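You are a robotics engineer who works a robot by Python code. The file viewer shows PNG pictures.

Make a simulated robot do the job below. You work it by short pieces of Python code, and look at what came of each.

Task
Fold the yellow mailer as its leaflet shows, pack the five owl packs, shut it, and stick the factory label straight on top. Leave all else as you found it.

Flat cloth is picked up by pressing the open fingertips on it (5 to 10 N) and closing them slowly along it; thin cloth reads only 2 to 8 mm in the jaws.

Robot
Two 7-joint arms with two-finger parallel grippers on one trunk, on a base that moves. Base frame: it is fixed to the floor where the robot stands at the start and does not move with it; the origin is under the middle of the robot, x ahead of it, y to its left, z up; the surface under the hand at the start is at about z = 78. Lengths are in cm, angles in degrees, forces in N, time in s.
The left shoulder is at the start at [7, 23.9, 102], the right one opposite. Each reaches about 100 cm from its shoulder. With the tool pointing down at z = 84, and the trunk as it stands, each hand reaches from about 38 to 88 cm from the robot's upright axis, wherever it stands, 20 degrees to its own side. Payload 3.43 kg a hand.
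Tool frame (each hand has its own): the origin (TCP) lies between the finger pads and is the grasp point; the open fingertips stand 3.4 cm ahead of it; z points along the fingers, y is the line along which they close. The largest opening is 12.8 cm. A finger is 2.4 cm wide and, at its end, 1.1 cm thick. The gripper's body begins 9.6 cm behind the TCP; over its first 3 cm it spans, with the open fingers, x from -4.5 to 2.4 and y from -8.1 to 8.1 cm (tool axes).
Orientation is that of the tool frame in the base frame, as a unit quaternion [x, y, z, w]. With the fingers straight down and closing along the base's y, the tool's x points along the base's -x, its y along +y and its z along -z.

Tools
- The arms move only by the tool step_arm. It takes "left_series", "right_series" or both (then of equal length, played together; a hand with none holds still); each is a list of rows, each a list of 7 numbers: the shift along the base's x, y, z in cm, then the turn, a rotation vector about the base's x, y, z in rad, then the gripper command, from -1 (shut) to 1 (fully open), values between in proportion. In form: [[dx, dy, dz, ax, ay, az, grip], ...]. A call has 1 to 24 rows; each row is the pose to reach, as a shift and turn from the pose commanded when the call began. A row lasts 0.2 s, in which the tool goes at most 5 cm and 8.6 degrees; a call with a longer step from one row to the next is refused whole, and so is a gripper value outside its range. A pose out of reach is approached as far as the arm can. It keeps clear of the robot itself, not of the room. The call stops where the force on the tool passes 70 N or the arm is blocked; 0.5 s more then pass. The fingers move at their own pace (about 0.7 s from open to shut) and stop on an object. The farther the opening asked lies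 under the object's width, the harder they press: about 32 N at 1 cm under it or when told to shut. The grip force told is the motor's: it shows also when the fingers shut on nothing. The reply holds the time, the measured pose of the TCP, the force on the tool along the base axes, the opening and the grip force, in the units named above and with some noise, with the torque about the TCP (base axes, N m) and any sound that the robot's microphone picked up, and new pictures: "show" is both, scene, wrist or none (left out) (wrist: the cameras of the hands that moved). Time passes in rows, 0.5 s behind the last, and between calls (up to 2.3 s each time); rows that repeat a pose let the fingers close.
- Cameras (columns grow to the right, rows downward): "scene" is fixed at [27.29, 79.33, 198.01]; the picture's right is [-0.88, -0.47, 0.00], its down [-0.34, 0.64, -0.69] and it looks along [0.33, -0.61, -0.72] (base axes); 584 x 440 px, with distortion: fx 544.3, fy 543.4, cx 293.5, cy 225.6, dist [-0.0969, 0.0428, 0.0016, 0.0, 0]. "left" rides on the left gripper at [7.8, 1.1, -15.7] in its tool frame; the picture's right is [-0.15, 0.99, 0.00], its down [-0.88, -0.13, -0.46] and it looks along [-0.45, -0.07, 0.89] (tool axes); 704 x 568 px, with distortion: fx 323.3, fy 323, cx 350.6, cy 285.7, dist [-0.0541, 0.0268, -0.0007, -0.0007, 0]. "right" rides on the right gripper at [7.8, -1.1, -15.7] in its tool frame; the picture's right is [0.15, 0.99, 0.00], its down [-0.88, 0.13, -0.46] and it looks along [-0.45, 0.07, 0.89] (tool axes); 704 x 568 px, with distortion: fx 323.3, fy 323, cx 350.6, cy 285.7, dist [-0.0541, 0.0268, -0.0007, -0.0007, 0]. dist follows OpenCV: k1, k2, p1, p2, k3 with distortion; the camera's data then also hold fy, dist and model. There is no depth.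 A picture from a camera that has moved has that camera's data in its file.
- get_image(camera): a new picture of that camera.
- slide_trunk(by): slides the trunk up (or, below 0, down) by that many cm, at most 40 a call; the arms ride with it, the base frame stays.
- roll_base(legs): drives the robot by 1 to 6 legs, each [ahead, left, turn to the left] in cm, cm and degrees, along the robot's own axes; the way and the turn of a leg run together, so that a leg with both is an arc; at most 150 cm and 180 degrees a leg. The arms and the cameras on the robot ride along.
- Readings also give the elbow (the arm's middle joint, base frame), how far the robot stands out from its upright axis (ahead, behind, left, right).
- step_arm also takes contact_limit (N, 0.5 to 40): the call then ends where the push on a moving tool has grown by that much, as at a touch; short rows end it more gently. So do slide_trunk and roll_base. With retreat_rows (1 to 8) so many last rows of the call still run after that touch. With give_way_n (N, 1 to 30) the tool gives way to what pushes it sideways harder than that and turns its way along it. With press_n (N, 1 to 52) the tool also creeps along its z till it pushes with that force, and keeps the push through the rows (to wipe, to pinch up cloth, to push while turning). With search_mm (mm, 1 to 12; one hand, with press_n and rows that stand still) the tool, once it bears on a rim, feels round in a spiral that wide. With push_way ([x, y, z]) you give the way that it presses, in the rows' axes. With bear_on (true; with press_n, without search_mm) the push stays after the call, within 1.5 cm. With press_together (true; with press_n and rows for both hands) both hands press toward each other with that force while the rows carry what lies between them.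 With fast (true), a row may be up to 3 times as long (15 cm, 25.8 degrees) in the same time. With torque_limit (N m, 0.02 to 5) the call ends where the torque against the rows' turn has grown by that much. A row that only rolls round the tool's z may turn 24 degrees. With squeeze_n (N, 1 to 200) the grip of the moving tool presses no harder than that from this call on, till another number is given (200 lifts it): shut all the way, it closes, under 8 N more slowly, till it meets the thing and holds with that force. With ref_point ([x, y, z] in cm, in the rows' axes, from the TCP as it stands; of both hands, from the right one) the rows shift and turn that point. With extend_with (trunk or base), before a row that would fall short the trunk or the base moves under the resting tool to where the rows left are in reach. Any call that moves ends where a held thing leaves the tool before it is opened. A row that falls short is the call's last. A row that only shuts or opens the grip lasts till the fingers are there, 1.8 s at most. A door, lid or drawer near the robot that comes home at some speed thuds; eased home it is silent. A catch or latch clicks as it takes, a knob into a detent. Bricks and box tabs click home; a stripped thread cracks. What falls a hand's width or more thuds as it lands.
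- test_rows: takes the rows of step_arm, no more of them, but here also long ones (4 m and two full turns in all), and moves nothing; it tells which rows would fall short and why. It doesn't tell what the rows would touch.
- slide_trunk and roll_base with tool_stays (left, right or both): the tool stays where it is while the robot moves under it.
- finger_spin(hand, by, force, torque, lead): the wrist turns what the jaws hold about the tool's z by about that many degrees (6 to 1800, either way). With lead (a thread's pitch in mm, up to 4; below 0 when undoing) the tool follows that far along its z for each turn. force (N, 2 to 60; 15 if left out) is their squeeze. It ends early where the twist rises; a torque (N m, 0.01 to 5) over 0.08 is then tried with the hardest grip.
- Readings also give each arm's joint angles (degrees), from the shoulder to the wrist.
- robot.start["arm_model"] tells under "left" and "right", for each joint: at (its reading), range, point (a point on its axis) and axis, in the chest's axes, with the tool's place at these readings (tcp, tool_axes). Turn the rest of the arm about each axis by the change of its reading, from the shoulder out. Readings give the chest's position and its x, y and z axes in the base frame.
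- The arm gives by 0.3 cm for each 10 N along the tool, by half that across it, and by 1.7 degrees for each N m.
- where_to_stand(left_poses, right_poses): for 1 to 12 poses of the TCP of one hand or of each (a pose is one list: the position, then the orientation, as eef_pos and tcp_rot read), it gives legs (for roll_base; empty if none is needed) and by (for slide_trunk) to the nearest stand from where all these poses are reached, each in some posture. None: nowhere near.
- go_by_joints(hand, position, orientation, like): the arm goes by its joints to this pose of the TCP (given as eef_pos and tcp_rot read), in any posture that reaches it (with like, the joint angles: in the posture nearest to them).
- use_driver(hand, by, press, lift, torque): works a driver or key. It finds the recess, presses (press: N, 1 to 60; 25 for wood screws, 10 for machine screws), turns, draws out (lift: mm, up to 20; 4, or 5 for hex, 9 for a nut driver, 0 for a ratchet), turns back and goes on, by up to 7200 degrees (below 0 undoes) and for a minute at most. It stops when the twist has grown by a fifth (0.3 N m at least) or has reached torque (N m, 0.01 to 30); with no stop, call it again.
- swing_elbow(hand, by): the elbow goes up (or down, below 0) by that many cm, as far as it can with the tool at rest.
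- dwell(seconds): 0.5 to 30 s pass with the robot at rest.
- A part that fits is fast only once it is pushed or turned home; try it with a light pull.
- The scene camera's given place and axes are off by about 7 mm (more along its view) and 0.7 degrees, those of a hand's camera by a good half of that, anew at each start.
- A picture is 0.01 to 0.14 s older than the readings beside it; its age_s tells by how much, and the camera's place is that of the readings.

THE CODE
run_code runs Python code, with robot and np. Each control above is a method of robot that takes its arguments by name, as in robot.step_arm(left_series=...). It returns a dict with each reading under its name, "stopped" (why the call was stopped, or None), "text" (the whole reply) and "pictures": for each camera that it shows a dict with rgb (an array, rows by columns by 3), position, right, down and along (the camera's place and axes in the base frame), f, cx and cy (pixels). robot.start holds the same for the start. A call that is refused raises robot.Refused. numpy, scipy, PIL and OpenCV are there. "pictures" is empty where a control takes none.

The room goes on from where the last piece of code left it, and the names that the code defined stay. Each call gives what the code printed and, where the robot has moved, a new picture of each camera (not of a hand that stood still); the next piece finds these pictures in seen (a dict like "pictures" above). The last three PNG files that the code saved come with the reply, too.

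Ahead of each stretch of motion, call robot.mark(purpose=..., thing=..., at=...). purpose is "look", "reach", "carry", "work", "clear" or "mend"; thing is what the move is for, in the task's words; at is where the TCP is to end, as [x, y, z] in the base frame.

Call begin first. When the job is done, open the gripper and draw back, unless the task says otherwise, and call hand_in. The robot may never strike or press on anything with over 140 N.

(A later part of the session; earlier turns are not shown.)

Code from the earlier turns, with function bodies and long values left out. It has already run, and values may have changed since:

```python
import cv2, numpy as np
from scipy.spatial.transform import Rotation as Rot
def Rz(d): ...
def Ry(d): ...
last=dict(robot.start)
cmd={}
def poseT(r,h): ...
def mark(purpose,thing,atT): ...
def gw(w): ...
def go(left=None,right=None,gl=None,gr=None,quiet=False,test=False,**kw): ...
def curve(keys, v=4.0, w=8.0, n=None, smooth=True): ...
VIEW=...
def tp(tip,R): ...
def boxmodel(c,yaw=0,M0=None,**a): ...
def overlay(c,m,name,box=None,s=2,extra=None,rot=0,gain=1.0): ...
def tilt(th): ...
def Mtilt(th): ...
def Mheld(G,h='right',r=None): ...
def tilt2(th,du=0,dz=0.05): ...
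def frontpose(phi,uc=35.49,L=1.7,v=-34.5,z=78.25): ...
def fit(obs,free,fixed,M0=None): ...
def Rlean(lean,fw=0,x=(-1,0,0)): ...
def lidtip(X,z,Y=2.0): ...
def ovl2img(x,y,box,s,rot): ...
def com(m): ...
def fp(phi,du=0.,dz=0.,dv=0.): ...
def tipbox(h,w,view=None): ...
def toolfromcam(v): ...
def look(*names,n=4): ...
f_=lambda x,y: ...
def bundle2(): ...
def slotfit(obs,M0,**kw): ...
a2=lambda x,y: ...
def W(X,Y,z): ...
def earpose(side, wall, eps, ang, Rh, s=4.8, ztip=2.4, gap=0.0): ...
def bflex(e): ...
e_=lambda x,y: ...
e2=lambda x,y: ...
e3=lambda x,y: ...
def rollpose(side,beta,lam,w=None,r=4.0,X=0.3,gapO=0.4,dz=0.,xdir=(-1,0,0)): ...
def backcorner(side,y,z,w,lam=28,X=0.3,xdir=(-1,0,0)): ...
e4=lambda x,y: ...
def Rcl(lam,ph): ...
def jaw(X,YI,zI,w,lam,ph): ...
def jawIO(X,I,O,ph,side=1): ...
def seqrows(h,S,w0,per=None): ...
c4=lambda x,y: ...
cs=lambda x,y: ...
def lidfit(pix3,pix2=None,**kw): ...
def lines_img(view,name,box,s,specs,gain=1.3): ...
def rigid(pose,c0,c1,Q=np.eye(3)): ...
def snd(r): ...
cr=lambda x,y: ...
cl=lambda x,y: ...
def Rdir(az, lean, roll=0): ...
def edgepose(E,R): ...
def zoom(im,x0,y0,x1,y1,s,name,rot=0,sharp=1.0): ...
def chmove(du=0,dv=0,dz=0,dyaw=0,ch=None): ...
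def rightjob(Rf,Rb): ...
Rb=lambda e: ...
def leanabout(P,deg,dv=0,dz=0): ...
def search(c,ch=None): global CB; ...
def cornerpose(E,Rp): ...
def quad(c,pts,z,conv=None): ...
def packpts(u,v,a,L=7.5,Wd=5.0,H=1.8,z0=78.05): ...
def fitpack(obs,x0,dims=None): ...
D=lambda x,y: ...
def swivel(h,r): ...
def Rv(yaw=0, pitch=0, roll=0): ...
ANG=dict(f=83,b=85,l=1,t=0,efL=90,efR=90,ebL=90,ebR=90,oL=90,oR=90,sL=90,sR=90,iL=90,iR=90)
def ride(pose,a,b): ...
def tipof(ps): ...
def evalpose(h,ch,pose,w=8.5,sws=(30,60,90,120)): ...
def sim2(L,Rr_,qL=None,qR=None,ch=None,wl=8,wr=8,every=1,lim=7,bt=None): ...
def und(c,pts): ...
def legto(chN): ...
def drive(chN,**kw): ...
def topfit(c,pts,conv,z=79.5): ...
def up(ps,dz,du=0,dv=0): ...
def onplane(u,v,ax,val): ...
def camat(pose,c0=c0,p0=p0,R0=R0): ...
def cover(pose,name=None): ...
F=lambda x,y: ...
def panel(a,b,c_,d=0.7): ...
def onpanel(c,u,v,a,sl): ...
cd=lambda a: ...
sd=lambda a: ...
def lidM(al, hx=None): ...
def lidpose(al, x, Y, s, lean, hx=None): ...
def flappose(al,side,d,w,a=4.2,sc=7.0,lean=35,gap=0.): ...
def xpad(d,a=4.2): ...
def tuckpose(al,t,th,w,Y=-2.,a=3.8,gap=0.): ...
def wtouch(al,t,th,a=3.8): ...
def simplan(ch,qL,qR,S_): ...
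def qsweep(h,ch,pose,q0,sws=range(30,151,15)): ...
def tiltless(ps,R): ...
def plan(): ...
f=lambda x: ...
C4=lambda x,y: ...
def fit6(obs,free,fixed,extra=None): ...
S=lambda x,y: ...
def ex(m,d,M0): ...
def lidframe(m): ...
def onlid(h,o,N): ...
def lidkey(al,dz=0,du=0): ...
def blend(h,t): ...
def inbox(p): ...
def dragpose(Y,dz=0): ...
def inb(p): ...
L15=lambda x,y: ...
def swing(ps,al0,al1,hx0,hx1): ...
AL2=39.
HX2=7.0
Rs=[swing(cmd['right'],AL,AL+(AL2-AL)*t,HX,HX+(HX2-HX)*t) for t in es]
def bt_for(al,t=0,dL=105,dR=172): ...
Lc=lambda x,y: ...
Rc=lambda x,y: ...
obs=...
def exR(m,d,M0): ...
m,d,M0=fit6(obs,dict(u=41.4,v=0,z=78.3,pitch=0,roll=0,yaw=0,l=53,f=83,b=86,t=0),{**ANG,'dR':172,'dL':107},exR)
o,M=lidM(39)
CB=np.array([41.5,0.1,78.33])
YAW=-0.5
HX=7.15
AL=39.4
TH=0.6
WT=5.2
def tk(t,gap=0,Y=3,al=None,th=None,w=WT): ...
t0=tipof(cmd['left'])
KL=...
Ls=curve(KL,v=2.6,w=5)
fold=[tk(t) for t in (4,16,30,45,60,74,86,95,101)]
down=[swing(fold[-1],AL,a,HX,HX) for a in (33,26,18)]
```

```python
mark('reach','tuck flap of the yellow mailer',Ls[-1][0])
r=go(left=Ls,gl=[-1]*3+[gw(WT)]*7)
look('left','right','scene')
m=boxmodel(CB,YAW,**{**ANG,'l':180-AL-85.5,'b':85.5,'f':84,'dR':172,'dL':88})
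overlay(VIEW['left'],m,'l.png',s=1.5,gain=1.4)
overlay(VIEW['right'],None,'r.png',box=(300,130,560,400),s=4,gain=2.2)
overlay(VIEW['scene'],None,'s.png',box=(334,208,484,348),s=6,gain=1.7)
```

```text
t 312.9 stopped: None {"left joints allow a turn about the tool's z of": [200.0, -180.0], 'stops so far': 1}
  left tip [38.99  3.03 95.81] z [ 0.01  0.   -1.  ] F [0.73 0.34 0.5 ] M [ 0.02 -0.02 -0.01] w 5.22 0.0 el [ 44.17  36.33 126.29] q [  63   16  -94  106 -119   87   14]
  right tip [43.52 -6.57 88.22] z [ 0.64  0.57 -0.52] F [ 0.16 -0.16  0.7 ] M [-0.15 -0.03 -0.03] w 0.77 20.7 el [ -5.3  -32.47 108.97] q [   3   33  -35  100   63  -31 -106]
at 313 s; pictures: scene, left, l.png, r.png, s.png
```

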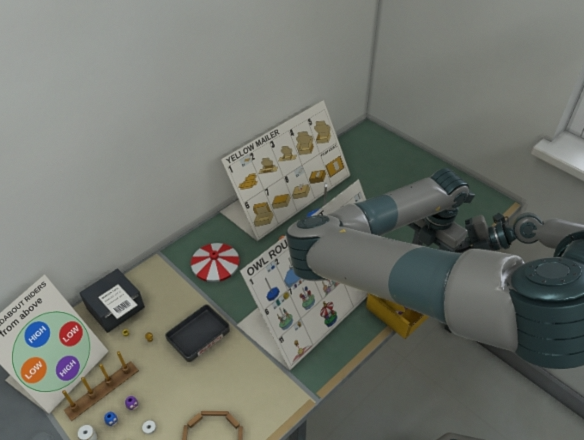

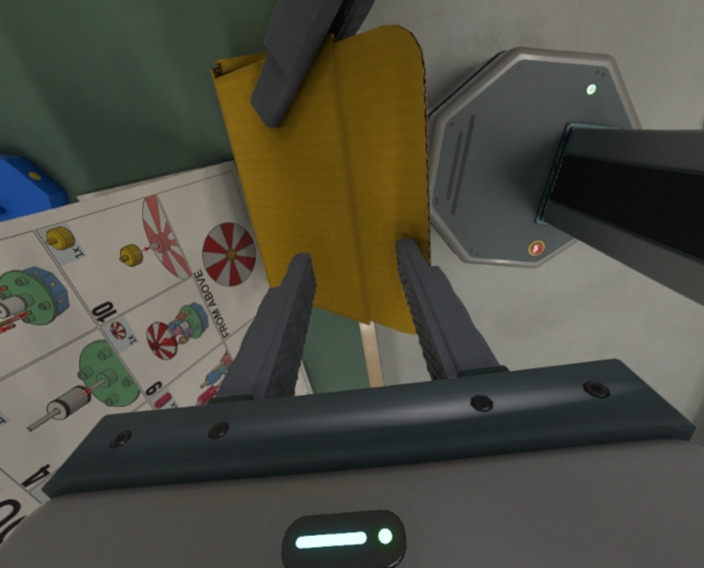

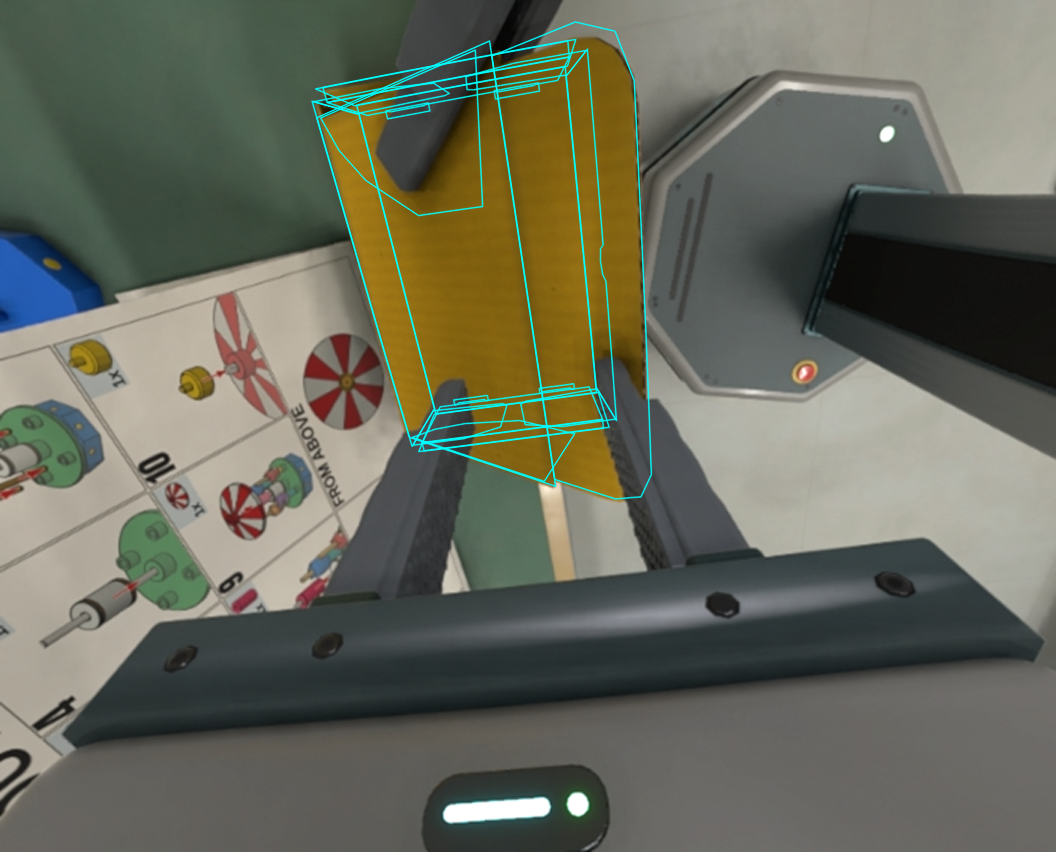

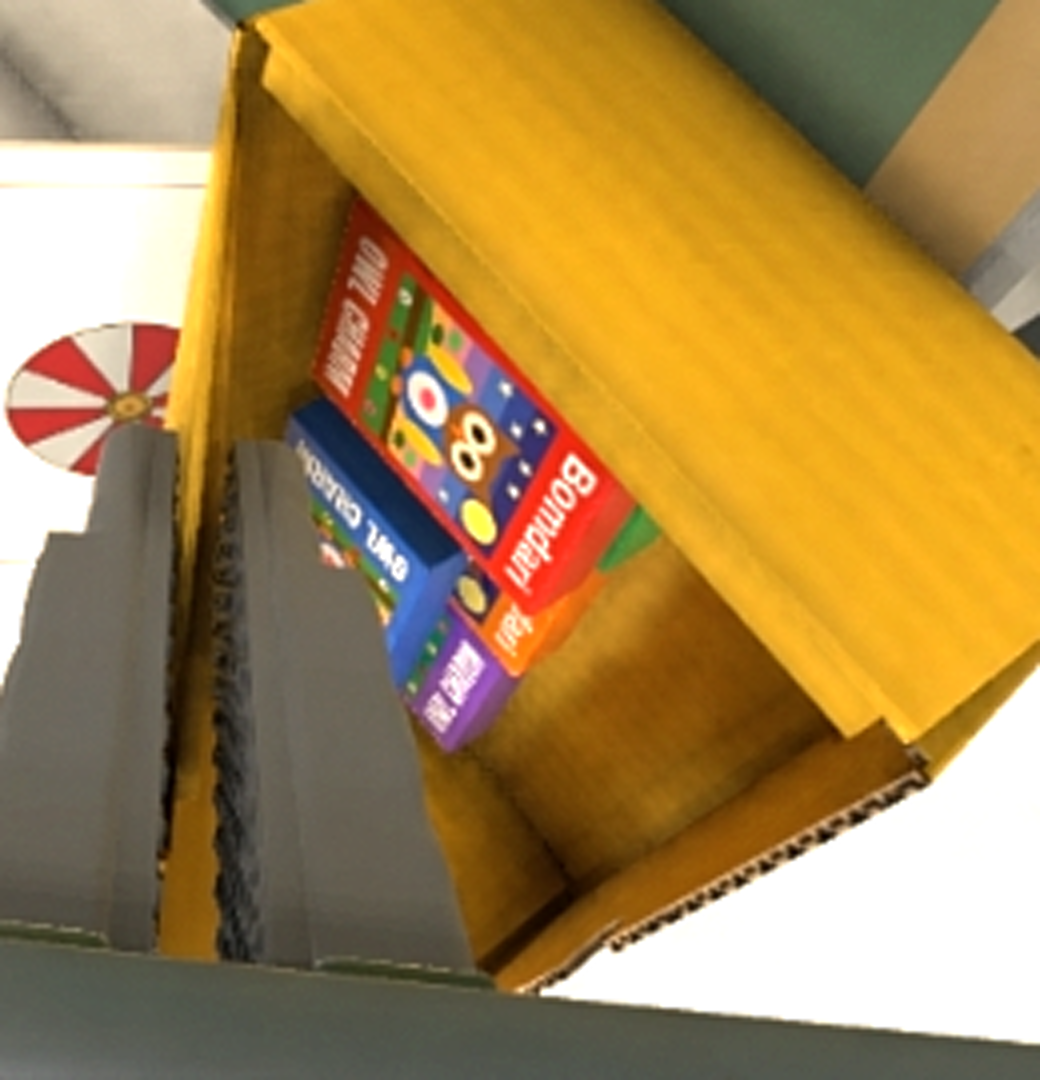

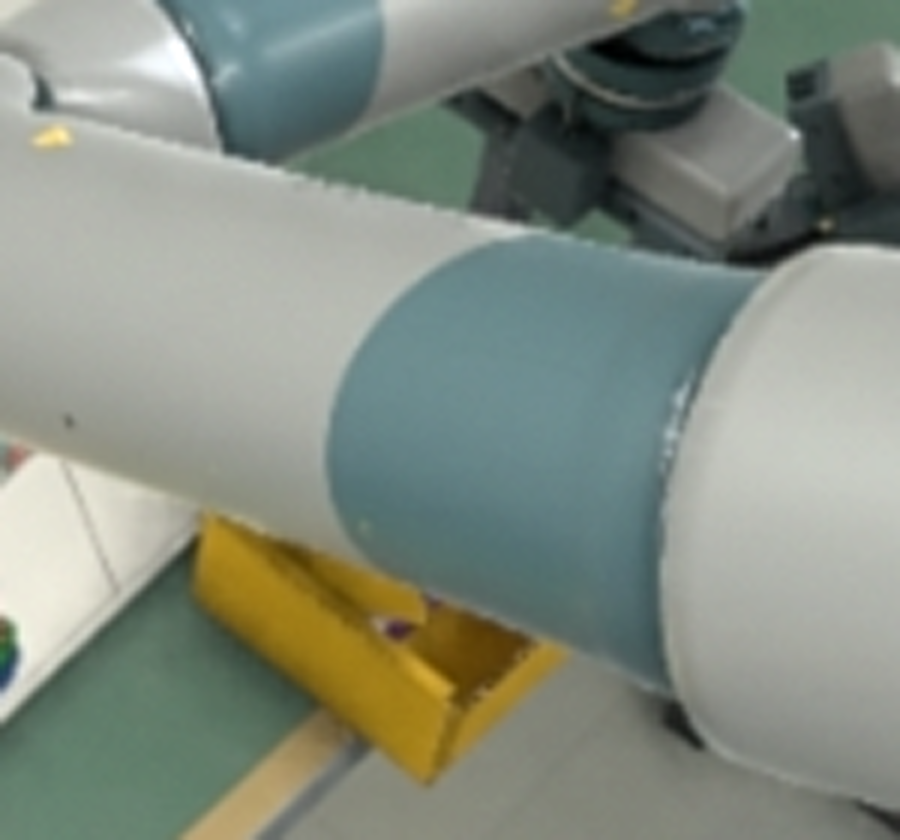

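```python
mark('work','tuck flap of the yellow mailer',fold[-1][0])
r=go(left=fold)
look('left','right','scene')
m=boxmodel(CB,YAW,**{**ANG,'l':180-AL-85.5,'b':85.5,'f':84,'dR':172,'dL':88,'t':101})
overlay(VIEW['left'],m,'l.png',s=1.5,gain=1.4)
overlay(VIEW['right'],m,'r.png',box=(250,60,630,400),s=2.8,gain=1.8)
overlay(VIEW['scene'],m,'s.png',box=(334,208,484,348),s=6,gain=1.7)
```

```text
t 315.2 stopped: None {"left joints allow a turn about the tool's z of": [200.0, -200.0], 'stops so far': 1}
  left tip [39.12  2.9  90.26] z [ 0.  0. -1.] F [-6.7   1.98 11.5 ] M [ 0.12  0.11 -0.1 ] w 5.34 3.3 el [ 42.67  36.1  123.67] q [  59   16  -96  100 -122   82   11]
  right tip [43.6  -6.7  87.87] z [ 0.65  0.56 -0.52] F [ 4.88 -1.5  -1.6 ] M [-0.57 -0.2  -0.26] w 0.77 20.8 el [ -5.63 -32.38 108.64] q [   3   32  -34  100   61  -31 -106]
at 315 s; pictures: scene, left, l.png, r.png, s.png
```

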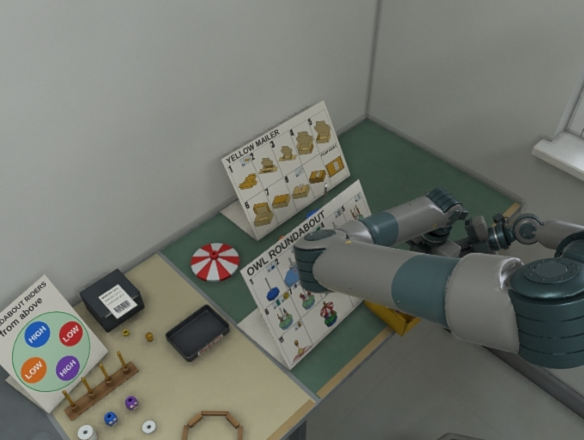

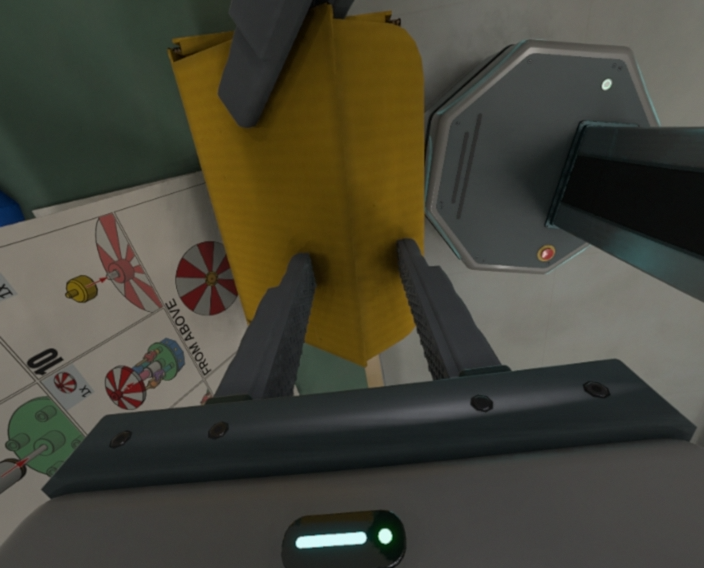

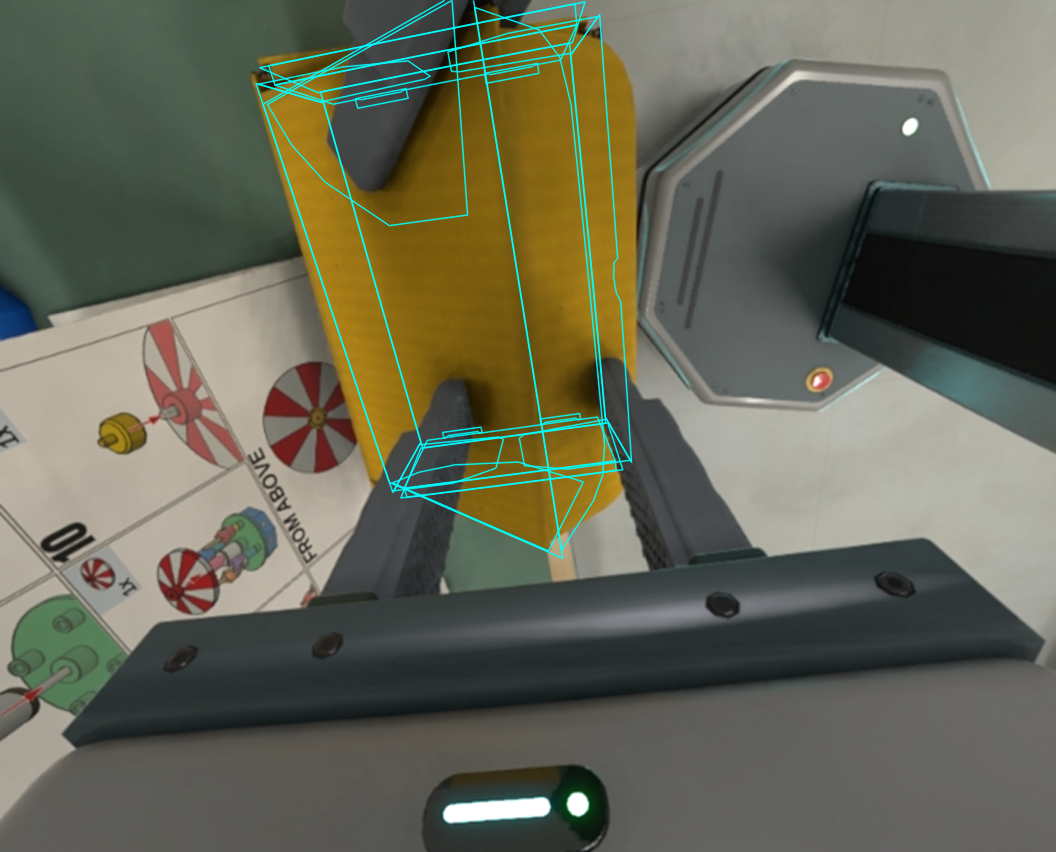

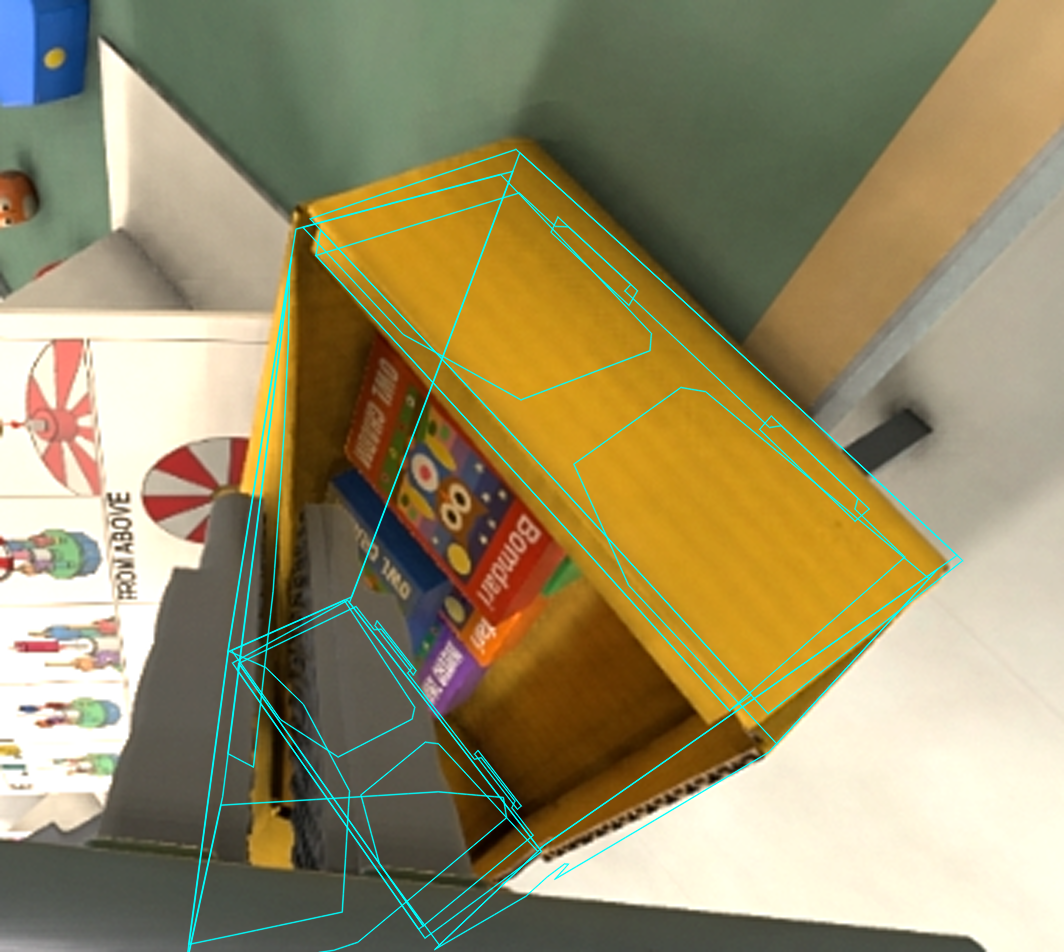

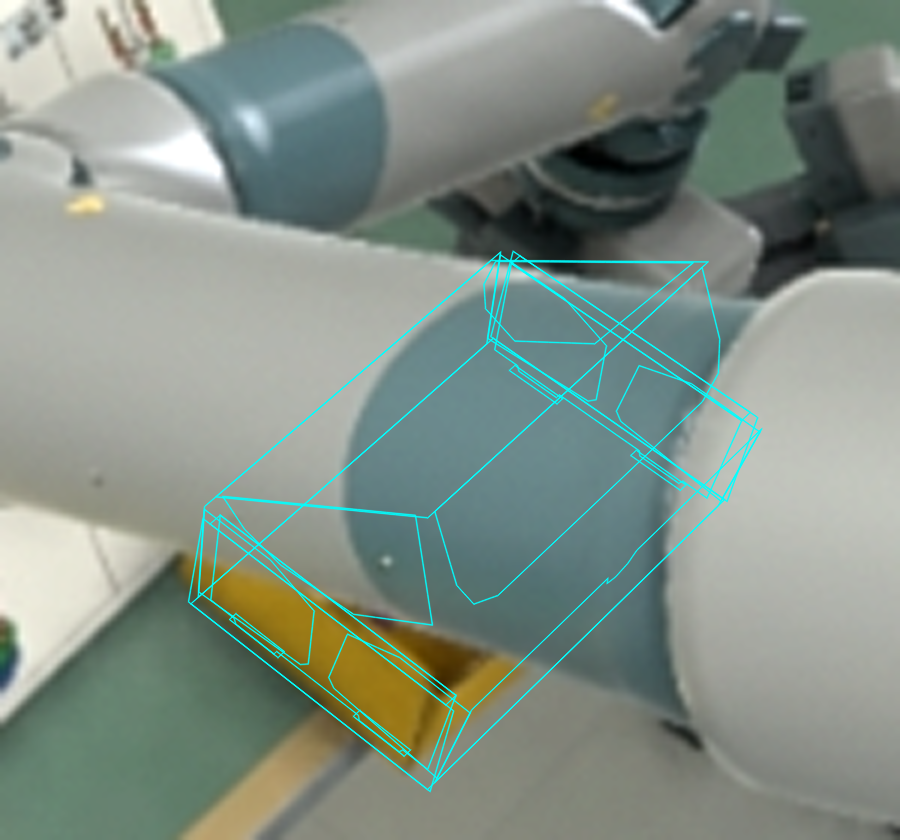

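```python
overlay(VIEW['left'],None,'l.png',box=(140,0,480,390),s=2.8,gain=1.8)
overlay(VIEW['right'],None,'r.png',box=(310,90,610,400),s=3.4,gain=1.8)
overlay(VIEW['scene'],None,'s.png',box=(344,278,434,348),s=11,gain=1.8)
```

```text
at 315 s; pictures: l.png, r.png, s.png
```

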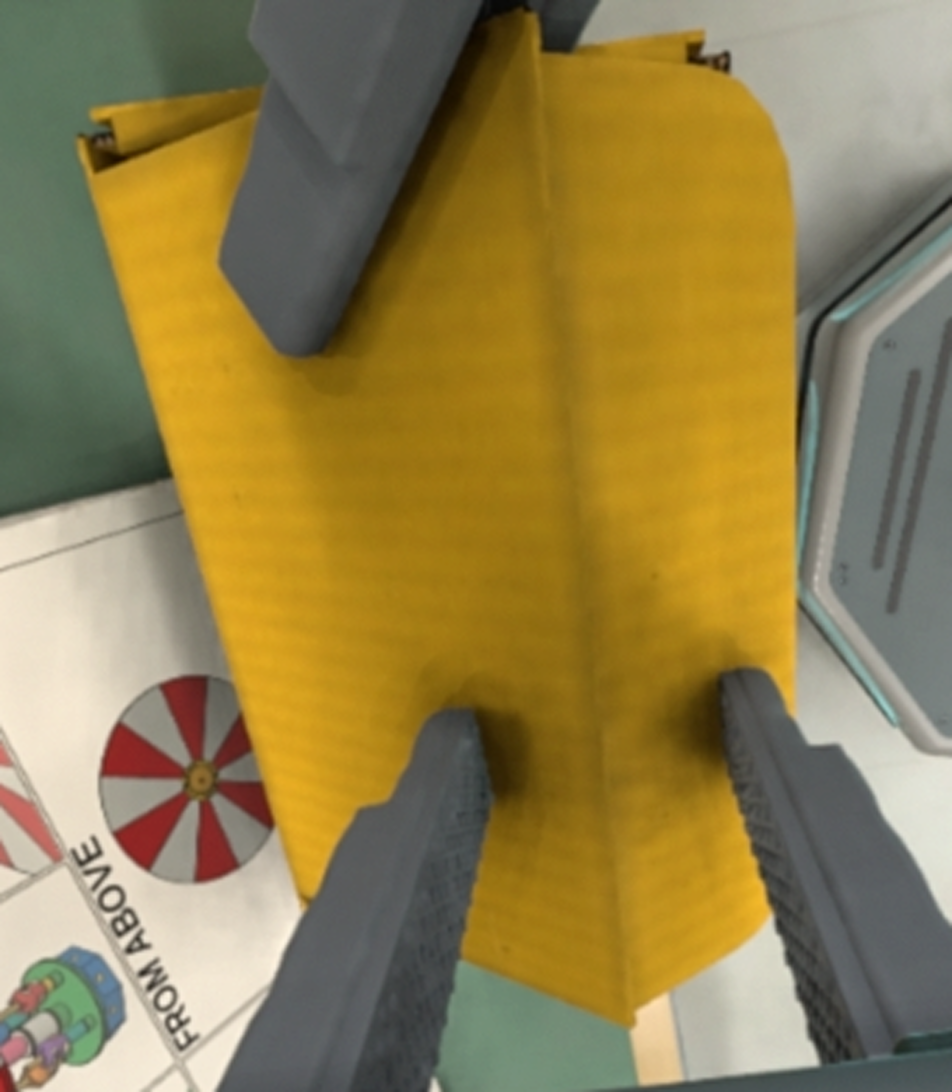

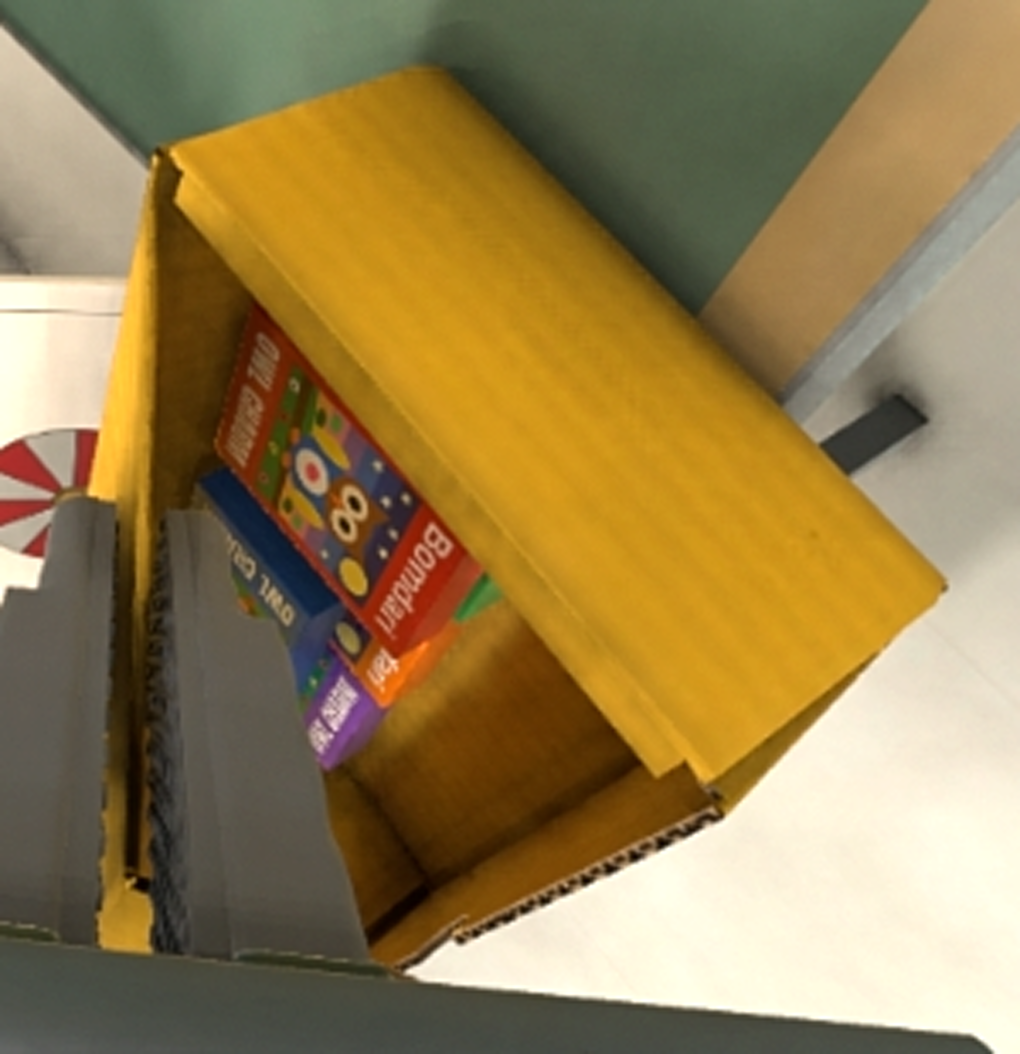

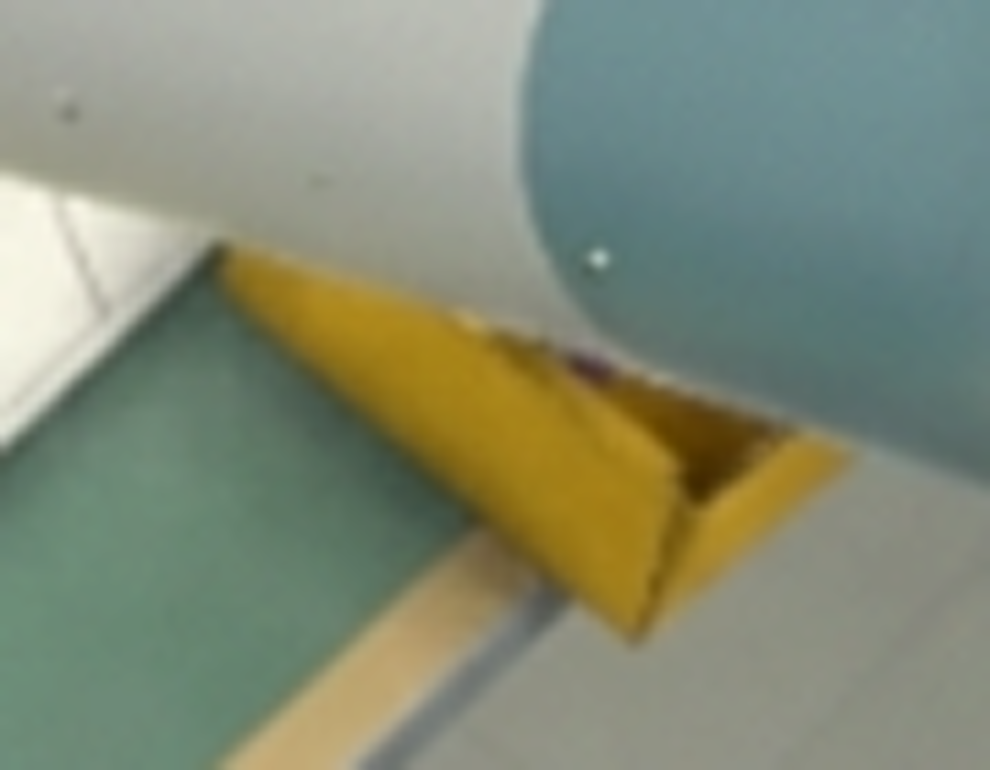

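```python
Lc=lambda x,y:(140+(x+.5)/2.8-.5,(y+.5)/2.8-.5)
Rc=lambda x,y:(310+(x+.5)/3.4-.5,90+(y+.5)/3.4-.5)
S=lambda x,y:(344+(x+.5)/11-.5,278+(y+.5)/11-.5)
obs=[('right','oR',1,Rc(432,70)),('right','oR',0,Rc(943,587)),('right','front',8,Rc(722,812)),('right','back',3,Rc(160,152)),('right','oR',2,Rc(174,150)),('right','oR',3,Rc(706,783)),('right','front',7,Rc(460,938)),
('left','back',3,Lc(86,138)),('left','lid',0,Lc(98,173)),('left','lid',3,Lc(533,14)),('left','lid',2,Lc(630,1022)),('left','back',2,Lc(305,900)),('left','oR',2,Lc(93,113)),('left','oR',3,Lc(702,36)),('left','front',8,Lc(727,55)),
('left','tuck',6,Lc(758,105)),('left','tuck',5,Lc(790,215)),
('scene','oL',1,S(220,275)),('scene','oL',0,S(637,643)),('scene','front',2,S(700,505))]
m,d,M0=fit6(obs,dict(u=41.4,v=0,z=78.3,pitch=0,roll=0,yaw=0,l=53,f=83,b=86,t=90),{**ANG,'dR':172,'dL':88})
for k in ('base','lid','tuck'): print(k,m[k])
pL,RL=poseT(last,'left'); tl=tipof((pL,RL)); j=RL[:,1]*np.sign(-RL[0,1]); w_=last['left_gripper_width']
def incoords(m,pn,p):
    q=m[pn]; ey=q[1]-q[0]; ey/=np.linalg.norm(ey); es=(q[3]-q[0]) if pn=='lid' else (q[2]-q[1]); es/=np.linalg.norm(es); oo=(q[0]+q[1])/2
    return np.array([np.cross(es,ey),ey,es])@(p-oo)
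print('front edge in tuck',incoords(m,'tuck',tl+w_/2*j),'rear edge in lid',incoords(m,'lid',tl-w_/2*j),'right tip in lid',incoords(m,'lid',tipof(poseT(last,'right'))))
overlay(VIEW['left'],m,'l.png',box=(140,0,480,390),s=2.8,gain=1.8)
overlay(VIEW['right'],m,'r.png',box=(310,90,610,400),s=3.4,gain=1.8)
overlay(VIEW['scene'],m,'s.png',box=(344,278,434,348),s=11,gain=1.8)
```

```text
{'u': 42.13, 'v': 0.07, 'z': 78.1, 'pitch': -0.17, 'roll': -0.65, 'yaw': -3.83, 'l': 58.49, 'f': 83.87, 'b': 85.81, 't': 74.81} res [ 0.3 -2.9  2.1  0.3 -2.2  1.8  0.8  2.3  1.7 -0.8  2.7 -2.8 -2.1  1.6 -1.1 -0.3 -1.2  1.5 -0.6  0.5  0.6  1.3  0.3  2.9 -1.2 -1.7 -0.1 -1.4  0.4  0.7  2.3
  4.2 -1.7 -3.4 -1.2  2.3 -1.3  1.9 -0.4  1.3] []
base [[ 34.75 -10.46  78.21]
 [ 48.04 -11.35  78.25]
 [ 49.51  10.6   78.  ]
 [ 36.22  11.49  77.96]]
lid [[ 48.56 -10.06  84.49]
 [ 49.87   9.4   84.27]
 [ 39.36  10.19  91.78]
 [ 38.06  -9.27  92.01]]
tuck [[38.09 -8.82 92.  ]
 [39.33  9.74 91.79]
 [36.45  9.9  89.43]
 [35.33  9.37 88.55]
 [34.79  7.99 88.2 ]
 [33.82 -6.57 88.37]
 [34.17 -7.99 88.75]
 [35.21 -8.65 89.64]]
front edge in tuck [-0.28  2.35  2.9 ] rear edge in lid [-0.39  2.61  9.64] right tip in lid [ 0.23 -6.77  6.2 ]
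at 315 s; pictures: l.png, r.png, s.png
```

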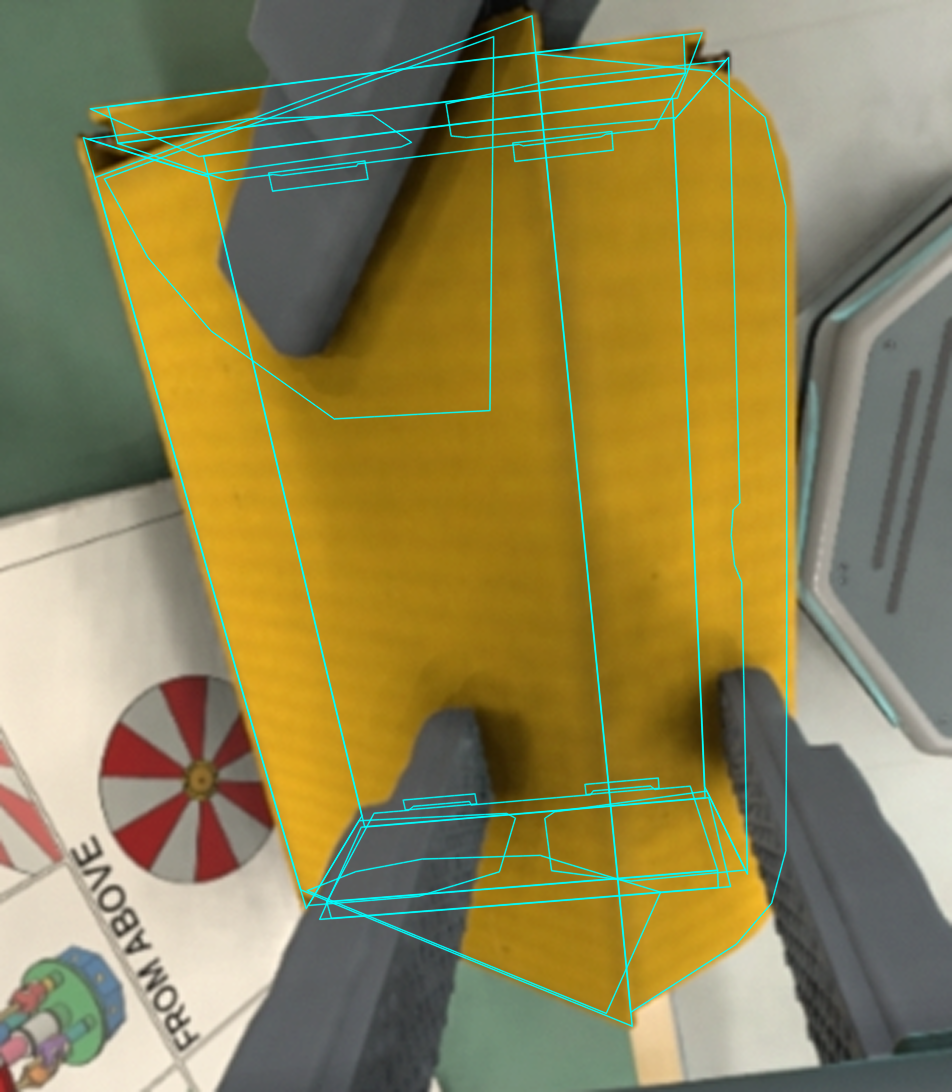

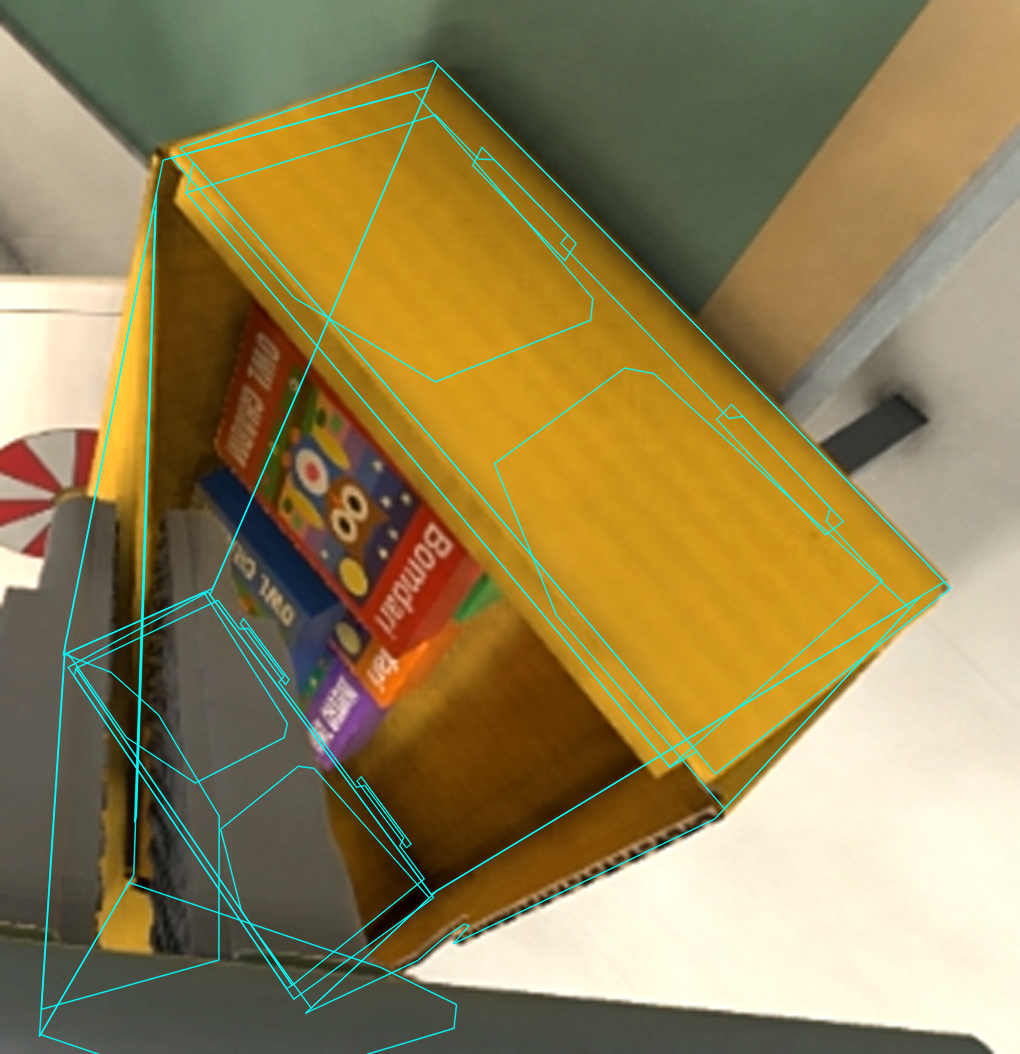

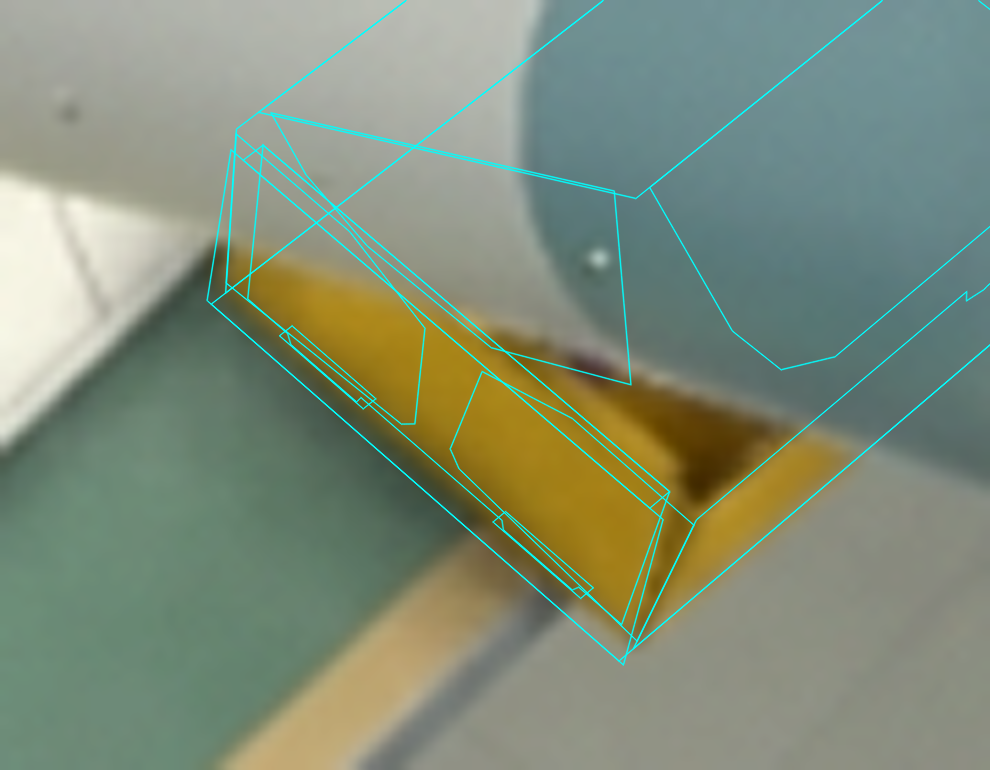

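```python
# has the leaflet moved? compare with the pictures taken earlier
a=VIEW['scene']['rgb'].astype(float)
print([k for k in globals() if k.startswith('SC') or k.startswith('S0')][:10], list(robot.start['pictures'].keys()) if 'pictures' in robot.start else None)
b=robot.start['pictures']['scene']['rgb'].astype(float)
def shift(a,b,x0,y0,x1,y1):
    g=lambda im:np.float32(im[y0:y1,x0:x1].mean(2)); wn=cv2.createHanningWindow((x1-x0,y1-y0),cv2.CV_32F)
    return cv2.phaseCorrelate(g(a),g(b),wn)
print('owl leaflet',shift(a,b,262,290,326,360),'riders',shift(a,b,10,300,90,390))
def clamp(al,t,hu=48.5,hz=84.55,sr=9.52,a=3.03,v=3.0,yaw=-0.5):
    es=np.array([-cd(al),sd(al)]); n=np.array([-sd(al),-cd(al)]); h=np.array([hu,hz])
    PB=h+sr*es-0.15*n; PA=h+(12.94+a*cd(t)+0.15*sd(t))*es+(a*sd(t)-0.15*cd(t))*n
    w=np.linalg.norm(PA-PB); th=np.degrees(np.arctan2(PB[1]-PA[1],PB[0]-PA[0])); c=(PA+PB)/2
    return tp([c[0],v,c[1]],Rz(yaw)@Ry(-th)@Rv(90,0)),w,th
for al,t,hu in ((35.7,75,49.4),(38.3,101,48.5),(20,101,48.5)):
    ps,w_,th=clamp(al,t,hu); print(tipof(ps),w_,th)
tgt=up(clamp(38.3,101)[0],-0.3)
Ls=curve([cmd['left'],tgt],n=6)
o,M=lidM(39); pc=tipof(cmd['right'])-2*cmd['right'][1][:,2]; Q=Rot.from_rotvec(np.radians(2.0)*-M[:,0]).as_matrix(); print('axis',-M[:,0])
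Rt=(pc+Q@(cmd['right'][0]-pc)+[-0.1,0,0],Q@cmd['right'][1]); print(tipof(Rt),tipof(cmd['right']))
Rs=curve([cmd['right'],Rt],n=6)
sim2(Ls+[clamp(a_,101)[0] for a_ in (32,26,20,18)],Rs,wl=4.3,wr=0.7,every=3,bt=bt_for(38,101))
```

```text
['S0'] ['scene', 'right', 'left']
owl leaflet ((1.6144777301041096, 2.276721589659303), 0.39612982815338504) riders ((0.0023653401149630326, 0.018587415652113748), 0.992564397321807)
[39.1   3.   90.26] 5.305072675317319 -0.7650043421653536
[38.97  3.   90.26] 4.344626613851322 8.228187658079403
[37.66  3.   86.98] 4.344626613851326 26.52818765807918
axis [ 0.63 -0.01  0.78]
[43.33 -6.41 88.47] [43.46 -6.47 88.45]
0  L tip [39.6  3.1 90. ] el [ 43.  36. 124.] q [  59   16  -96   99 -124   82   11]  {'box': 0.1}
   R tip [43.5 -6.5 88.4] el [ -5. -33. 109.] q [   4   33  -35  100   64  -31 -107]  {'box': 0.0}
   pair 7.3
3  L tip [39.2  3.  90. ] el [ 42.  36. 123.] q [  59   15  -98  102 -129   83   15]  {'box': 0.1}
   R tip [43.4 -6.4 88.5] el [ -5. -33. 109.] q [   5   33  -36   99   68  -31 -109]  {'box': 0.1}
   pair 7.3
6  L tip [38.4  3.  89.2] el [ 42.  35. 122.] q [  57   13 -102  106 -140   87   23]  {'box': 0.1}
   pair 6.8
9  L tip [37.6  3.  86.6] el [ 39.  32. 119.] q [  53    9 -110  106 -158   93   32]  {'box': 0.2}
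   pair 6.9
at 315 s; pictures: none, as the robot has not moved
```

```python
mark('work','tuck flap of the yellow mailer',Ls[-1][0])
r=go(left=Ls,right=Rs,gl=[gw(5.2),gw(4.78),gw(4.78),gw(4.36),gw(4.36),gw(3.95)])
look('left','right','scene')
overlay(VIEW['left'],None,'l.png',box=(140,0,480,390),s=2.8,gain=1.8)
overlay(VIEW['right'],None,'r.png',box=(310,90,610,400),s=3.4,gain=1.8)
overlay(VIEW['scene'],None,'s.png',box=(344,278,434,348),s=11,gain=1.8)
```

```text
t 317.2 stopped: None {"left joints allow a turn about the tool's z of": [220.0, -190.0], "right joints allow a turn about the tool's z of": [270.0, -250.0], 'stops so far': 1}
  left tip [39.02  2.91 90.1 ] z [ 0.14 -0.   -0.99] F [1.62 2.5  8.3 ] M [0.04 0.05 0.01] w 4.08 3.2 el [ 42.33  35.2  123.08] q [  58   15  -99  104 -132   85   18]
  right tip [43.29 -6.48 87.94] z [ 0.63  0.59 -0.51] F [-0.63 -1.67 -0.4 ] M [-0.6  -0.24  0.08] w 0.78 21.8 el [ -4.85 -33.18 109.37] q [   4   34  -36   99   68  -30 -111]
at 317 s; pictures: scene, left, l.png, r.png, s.png
```

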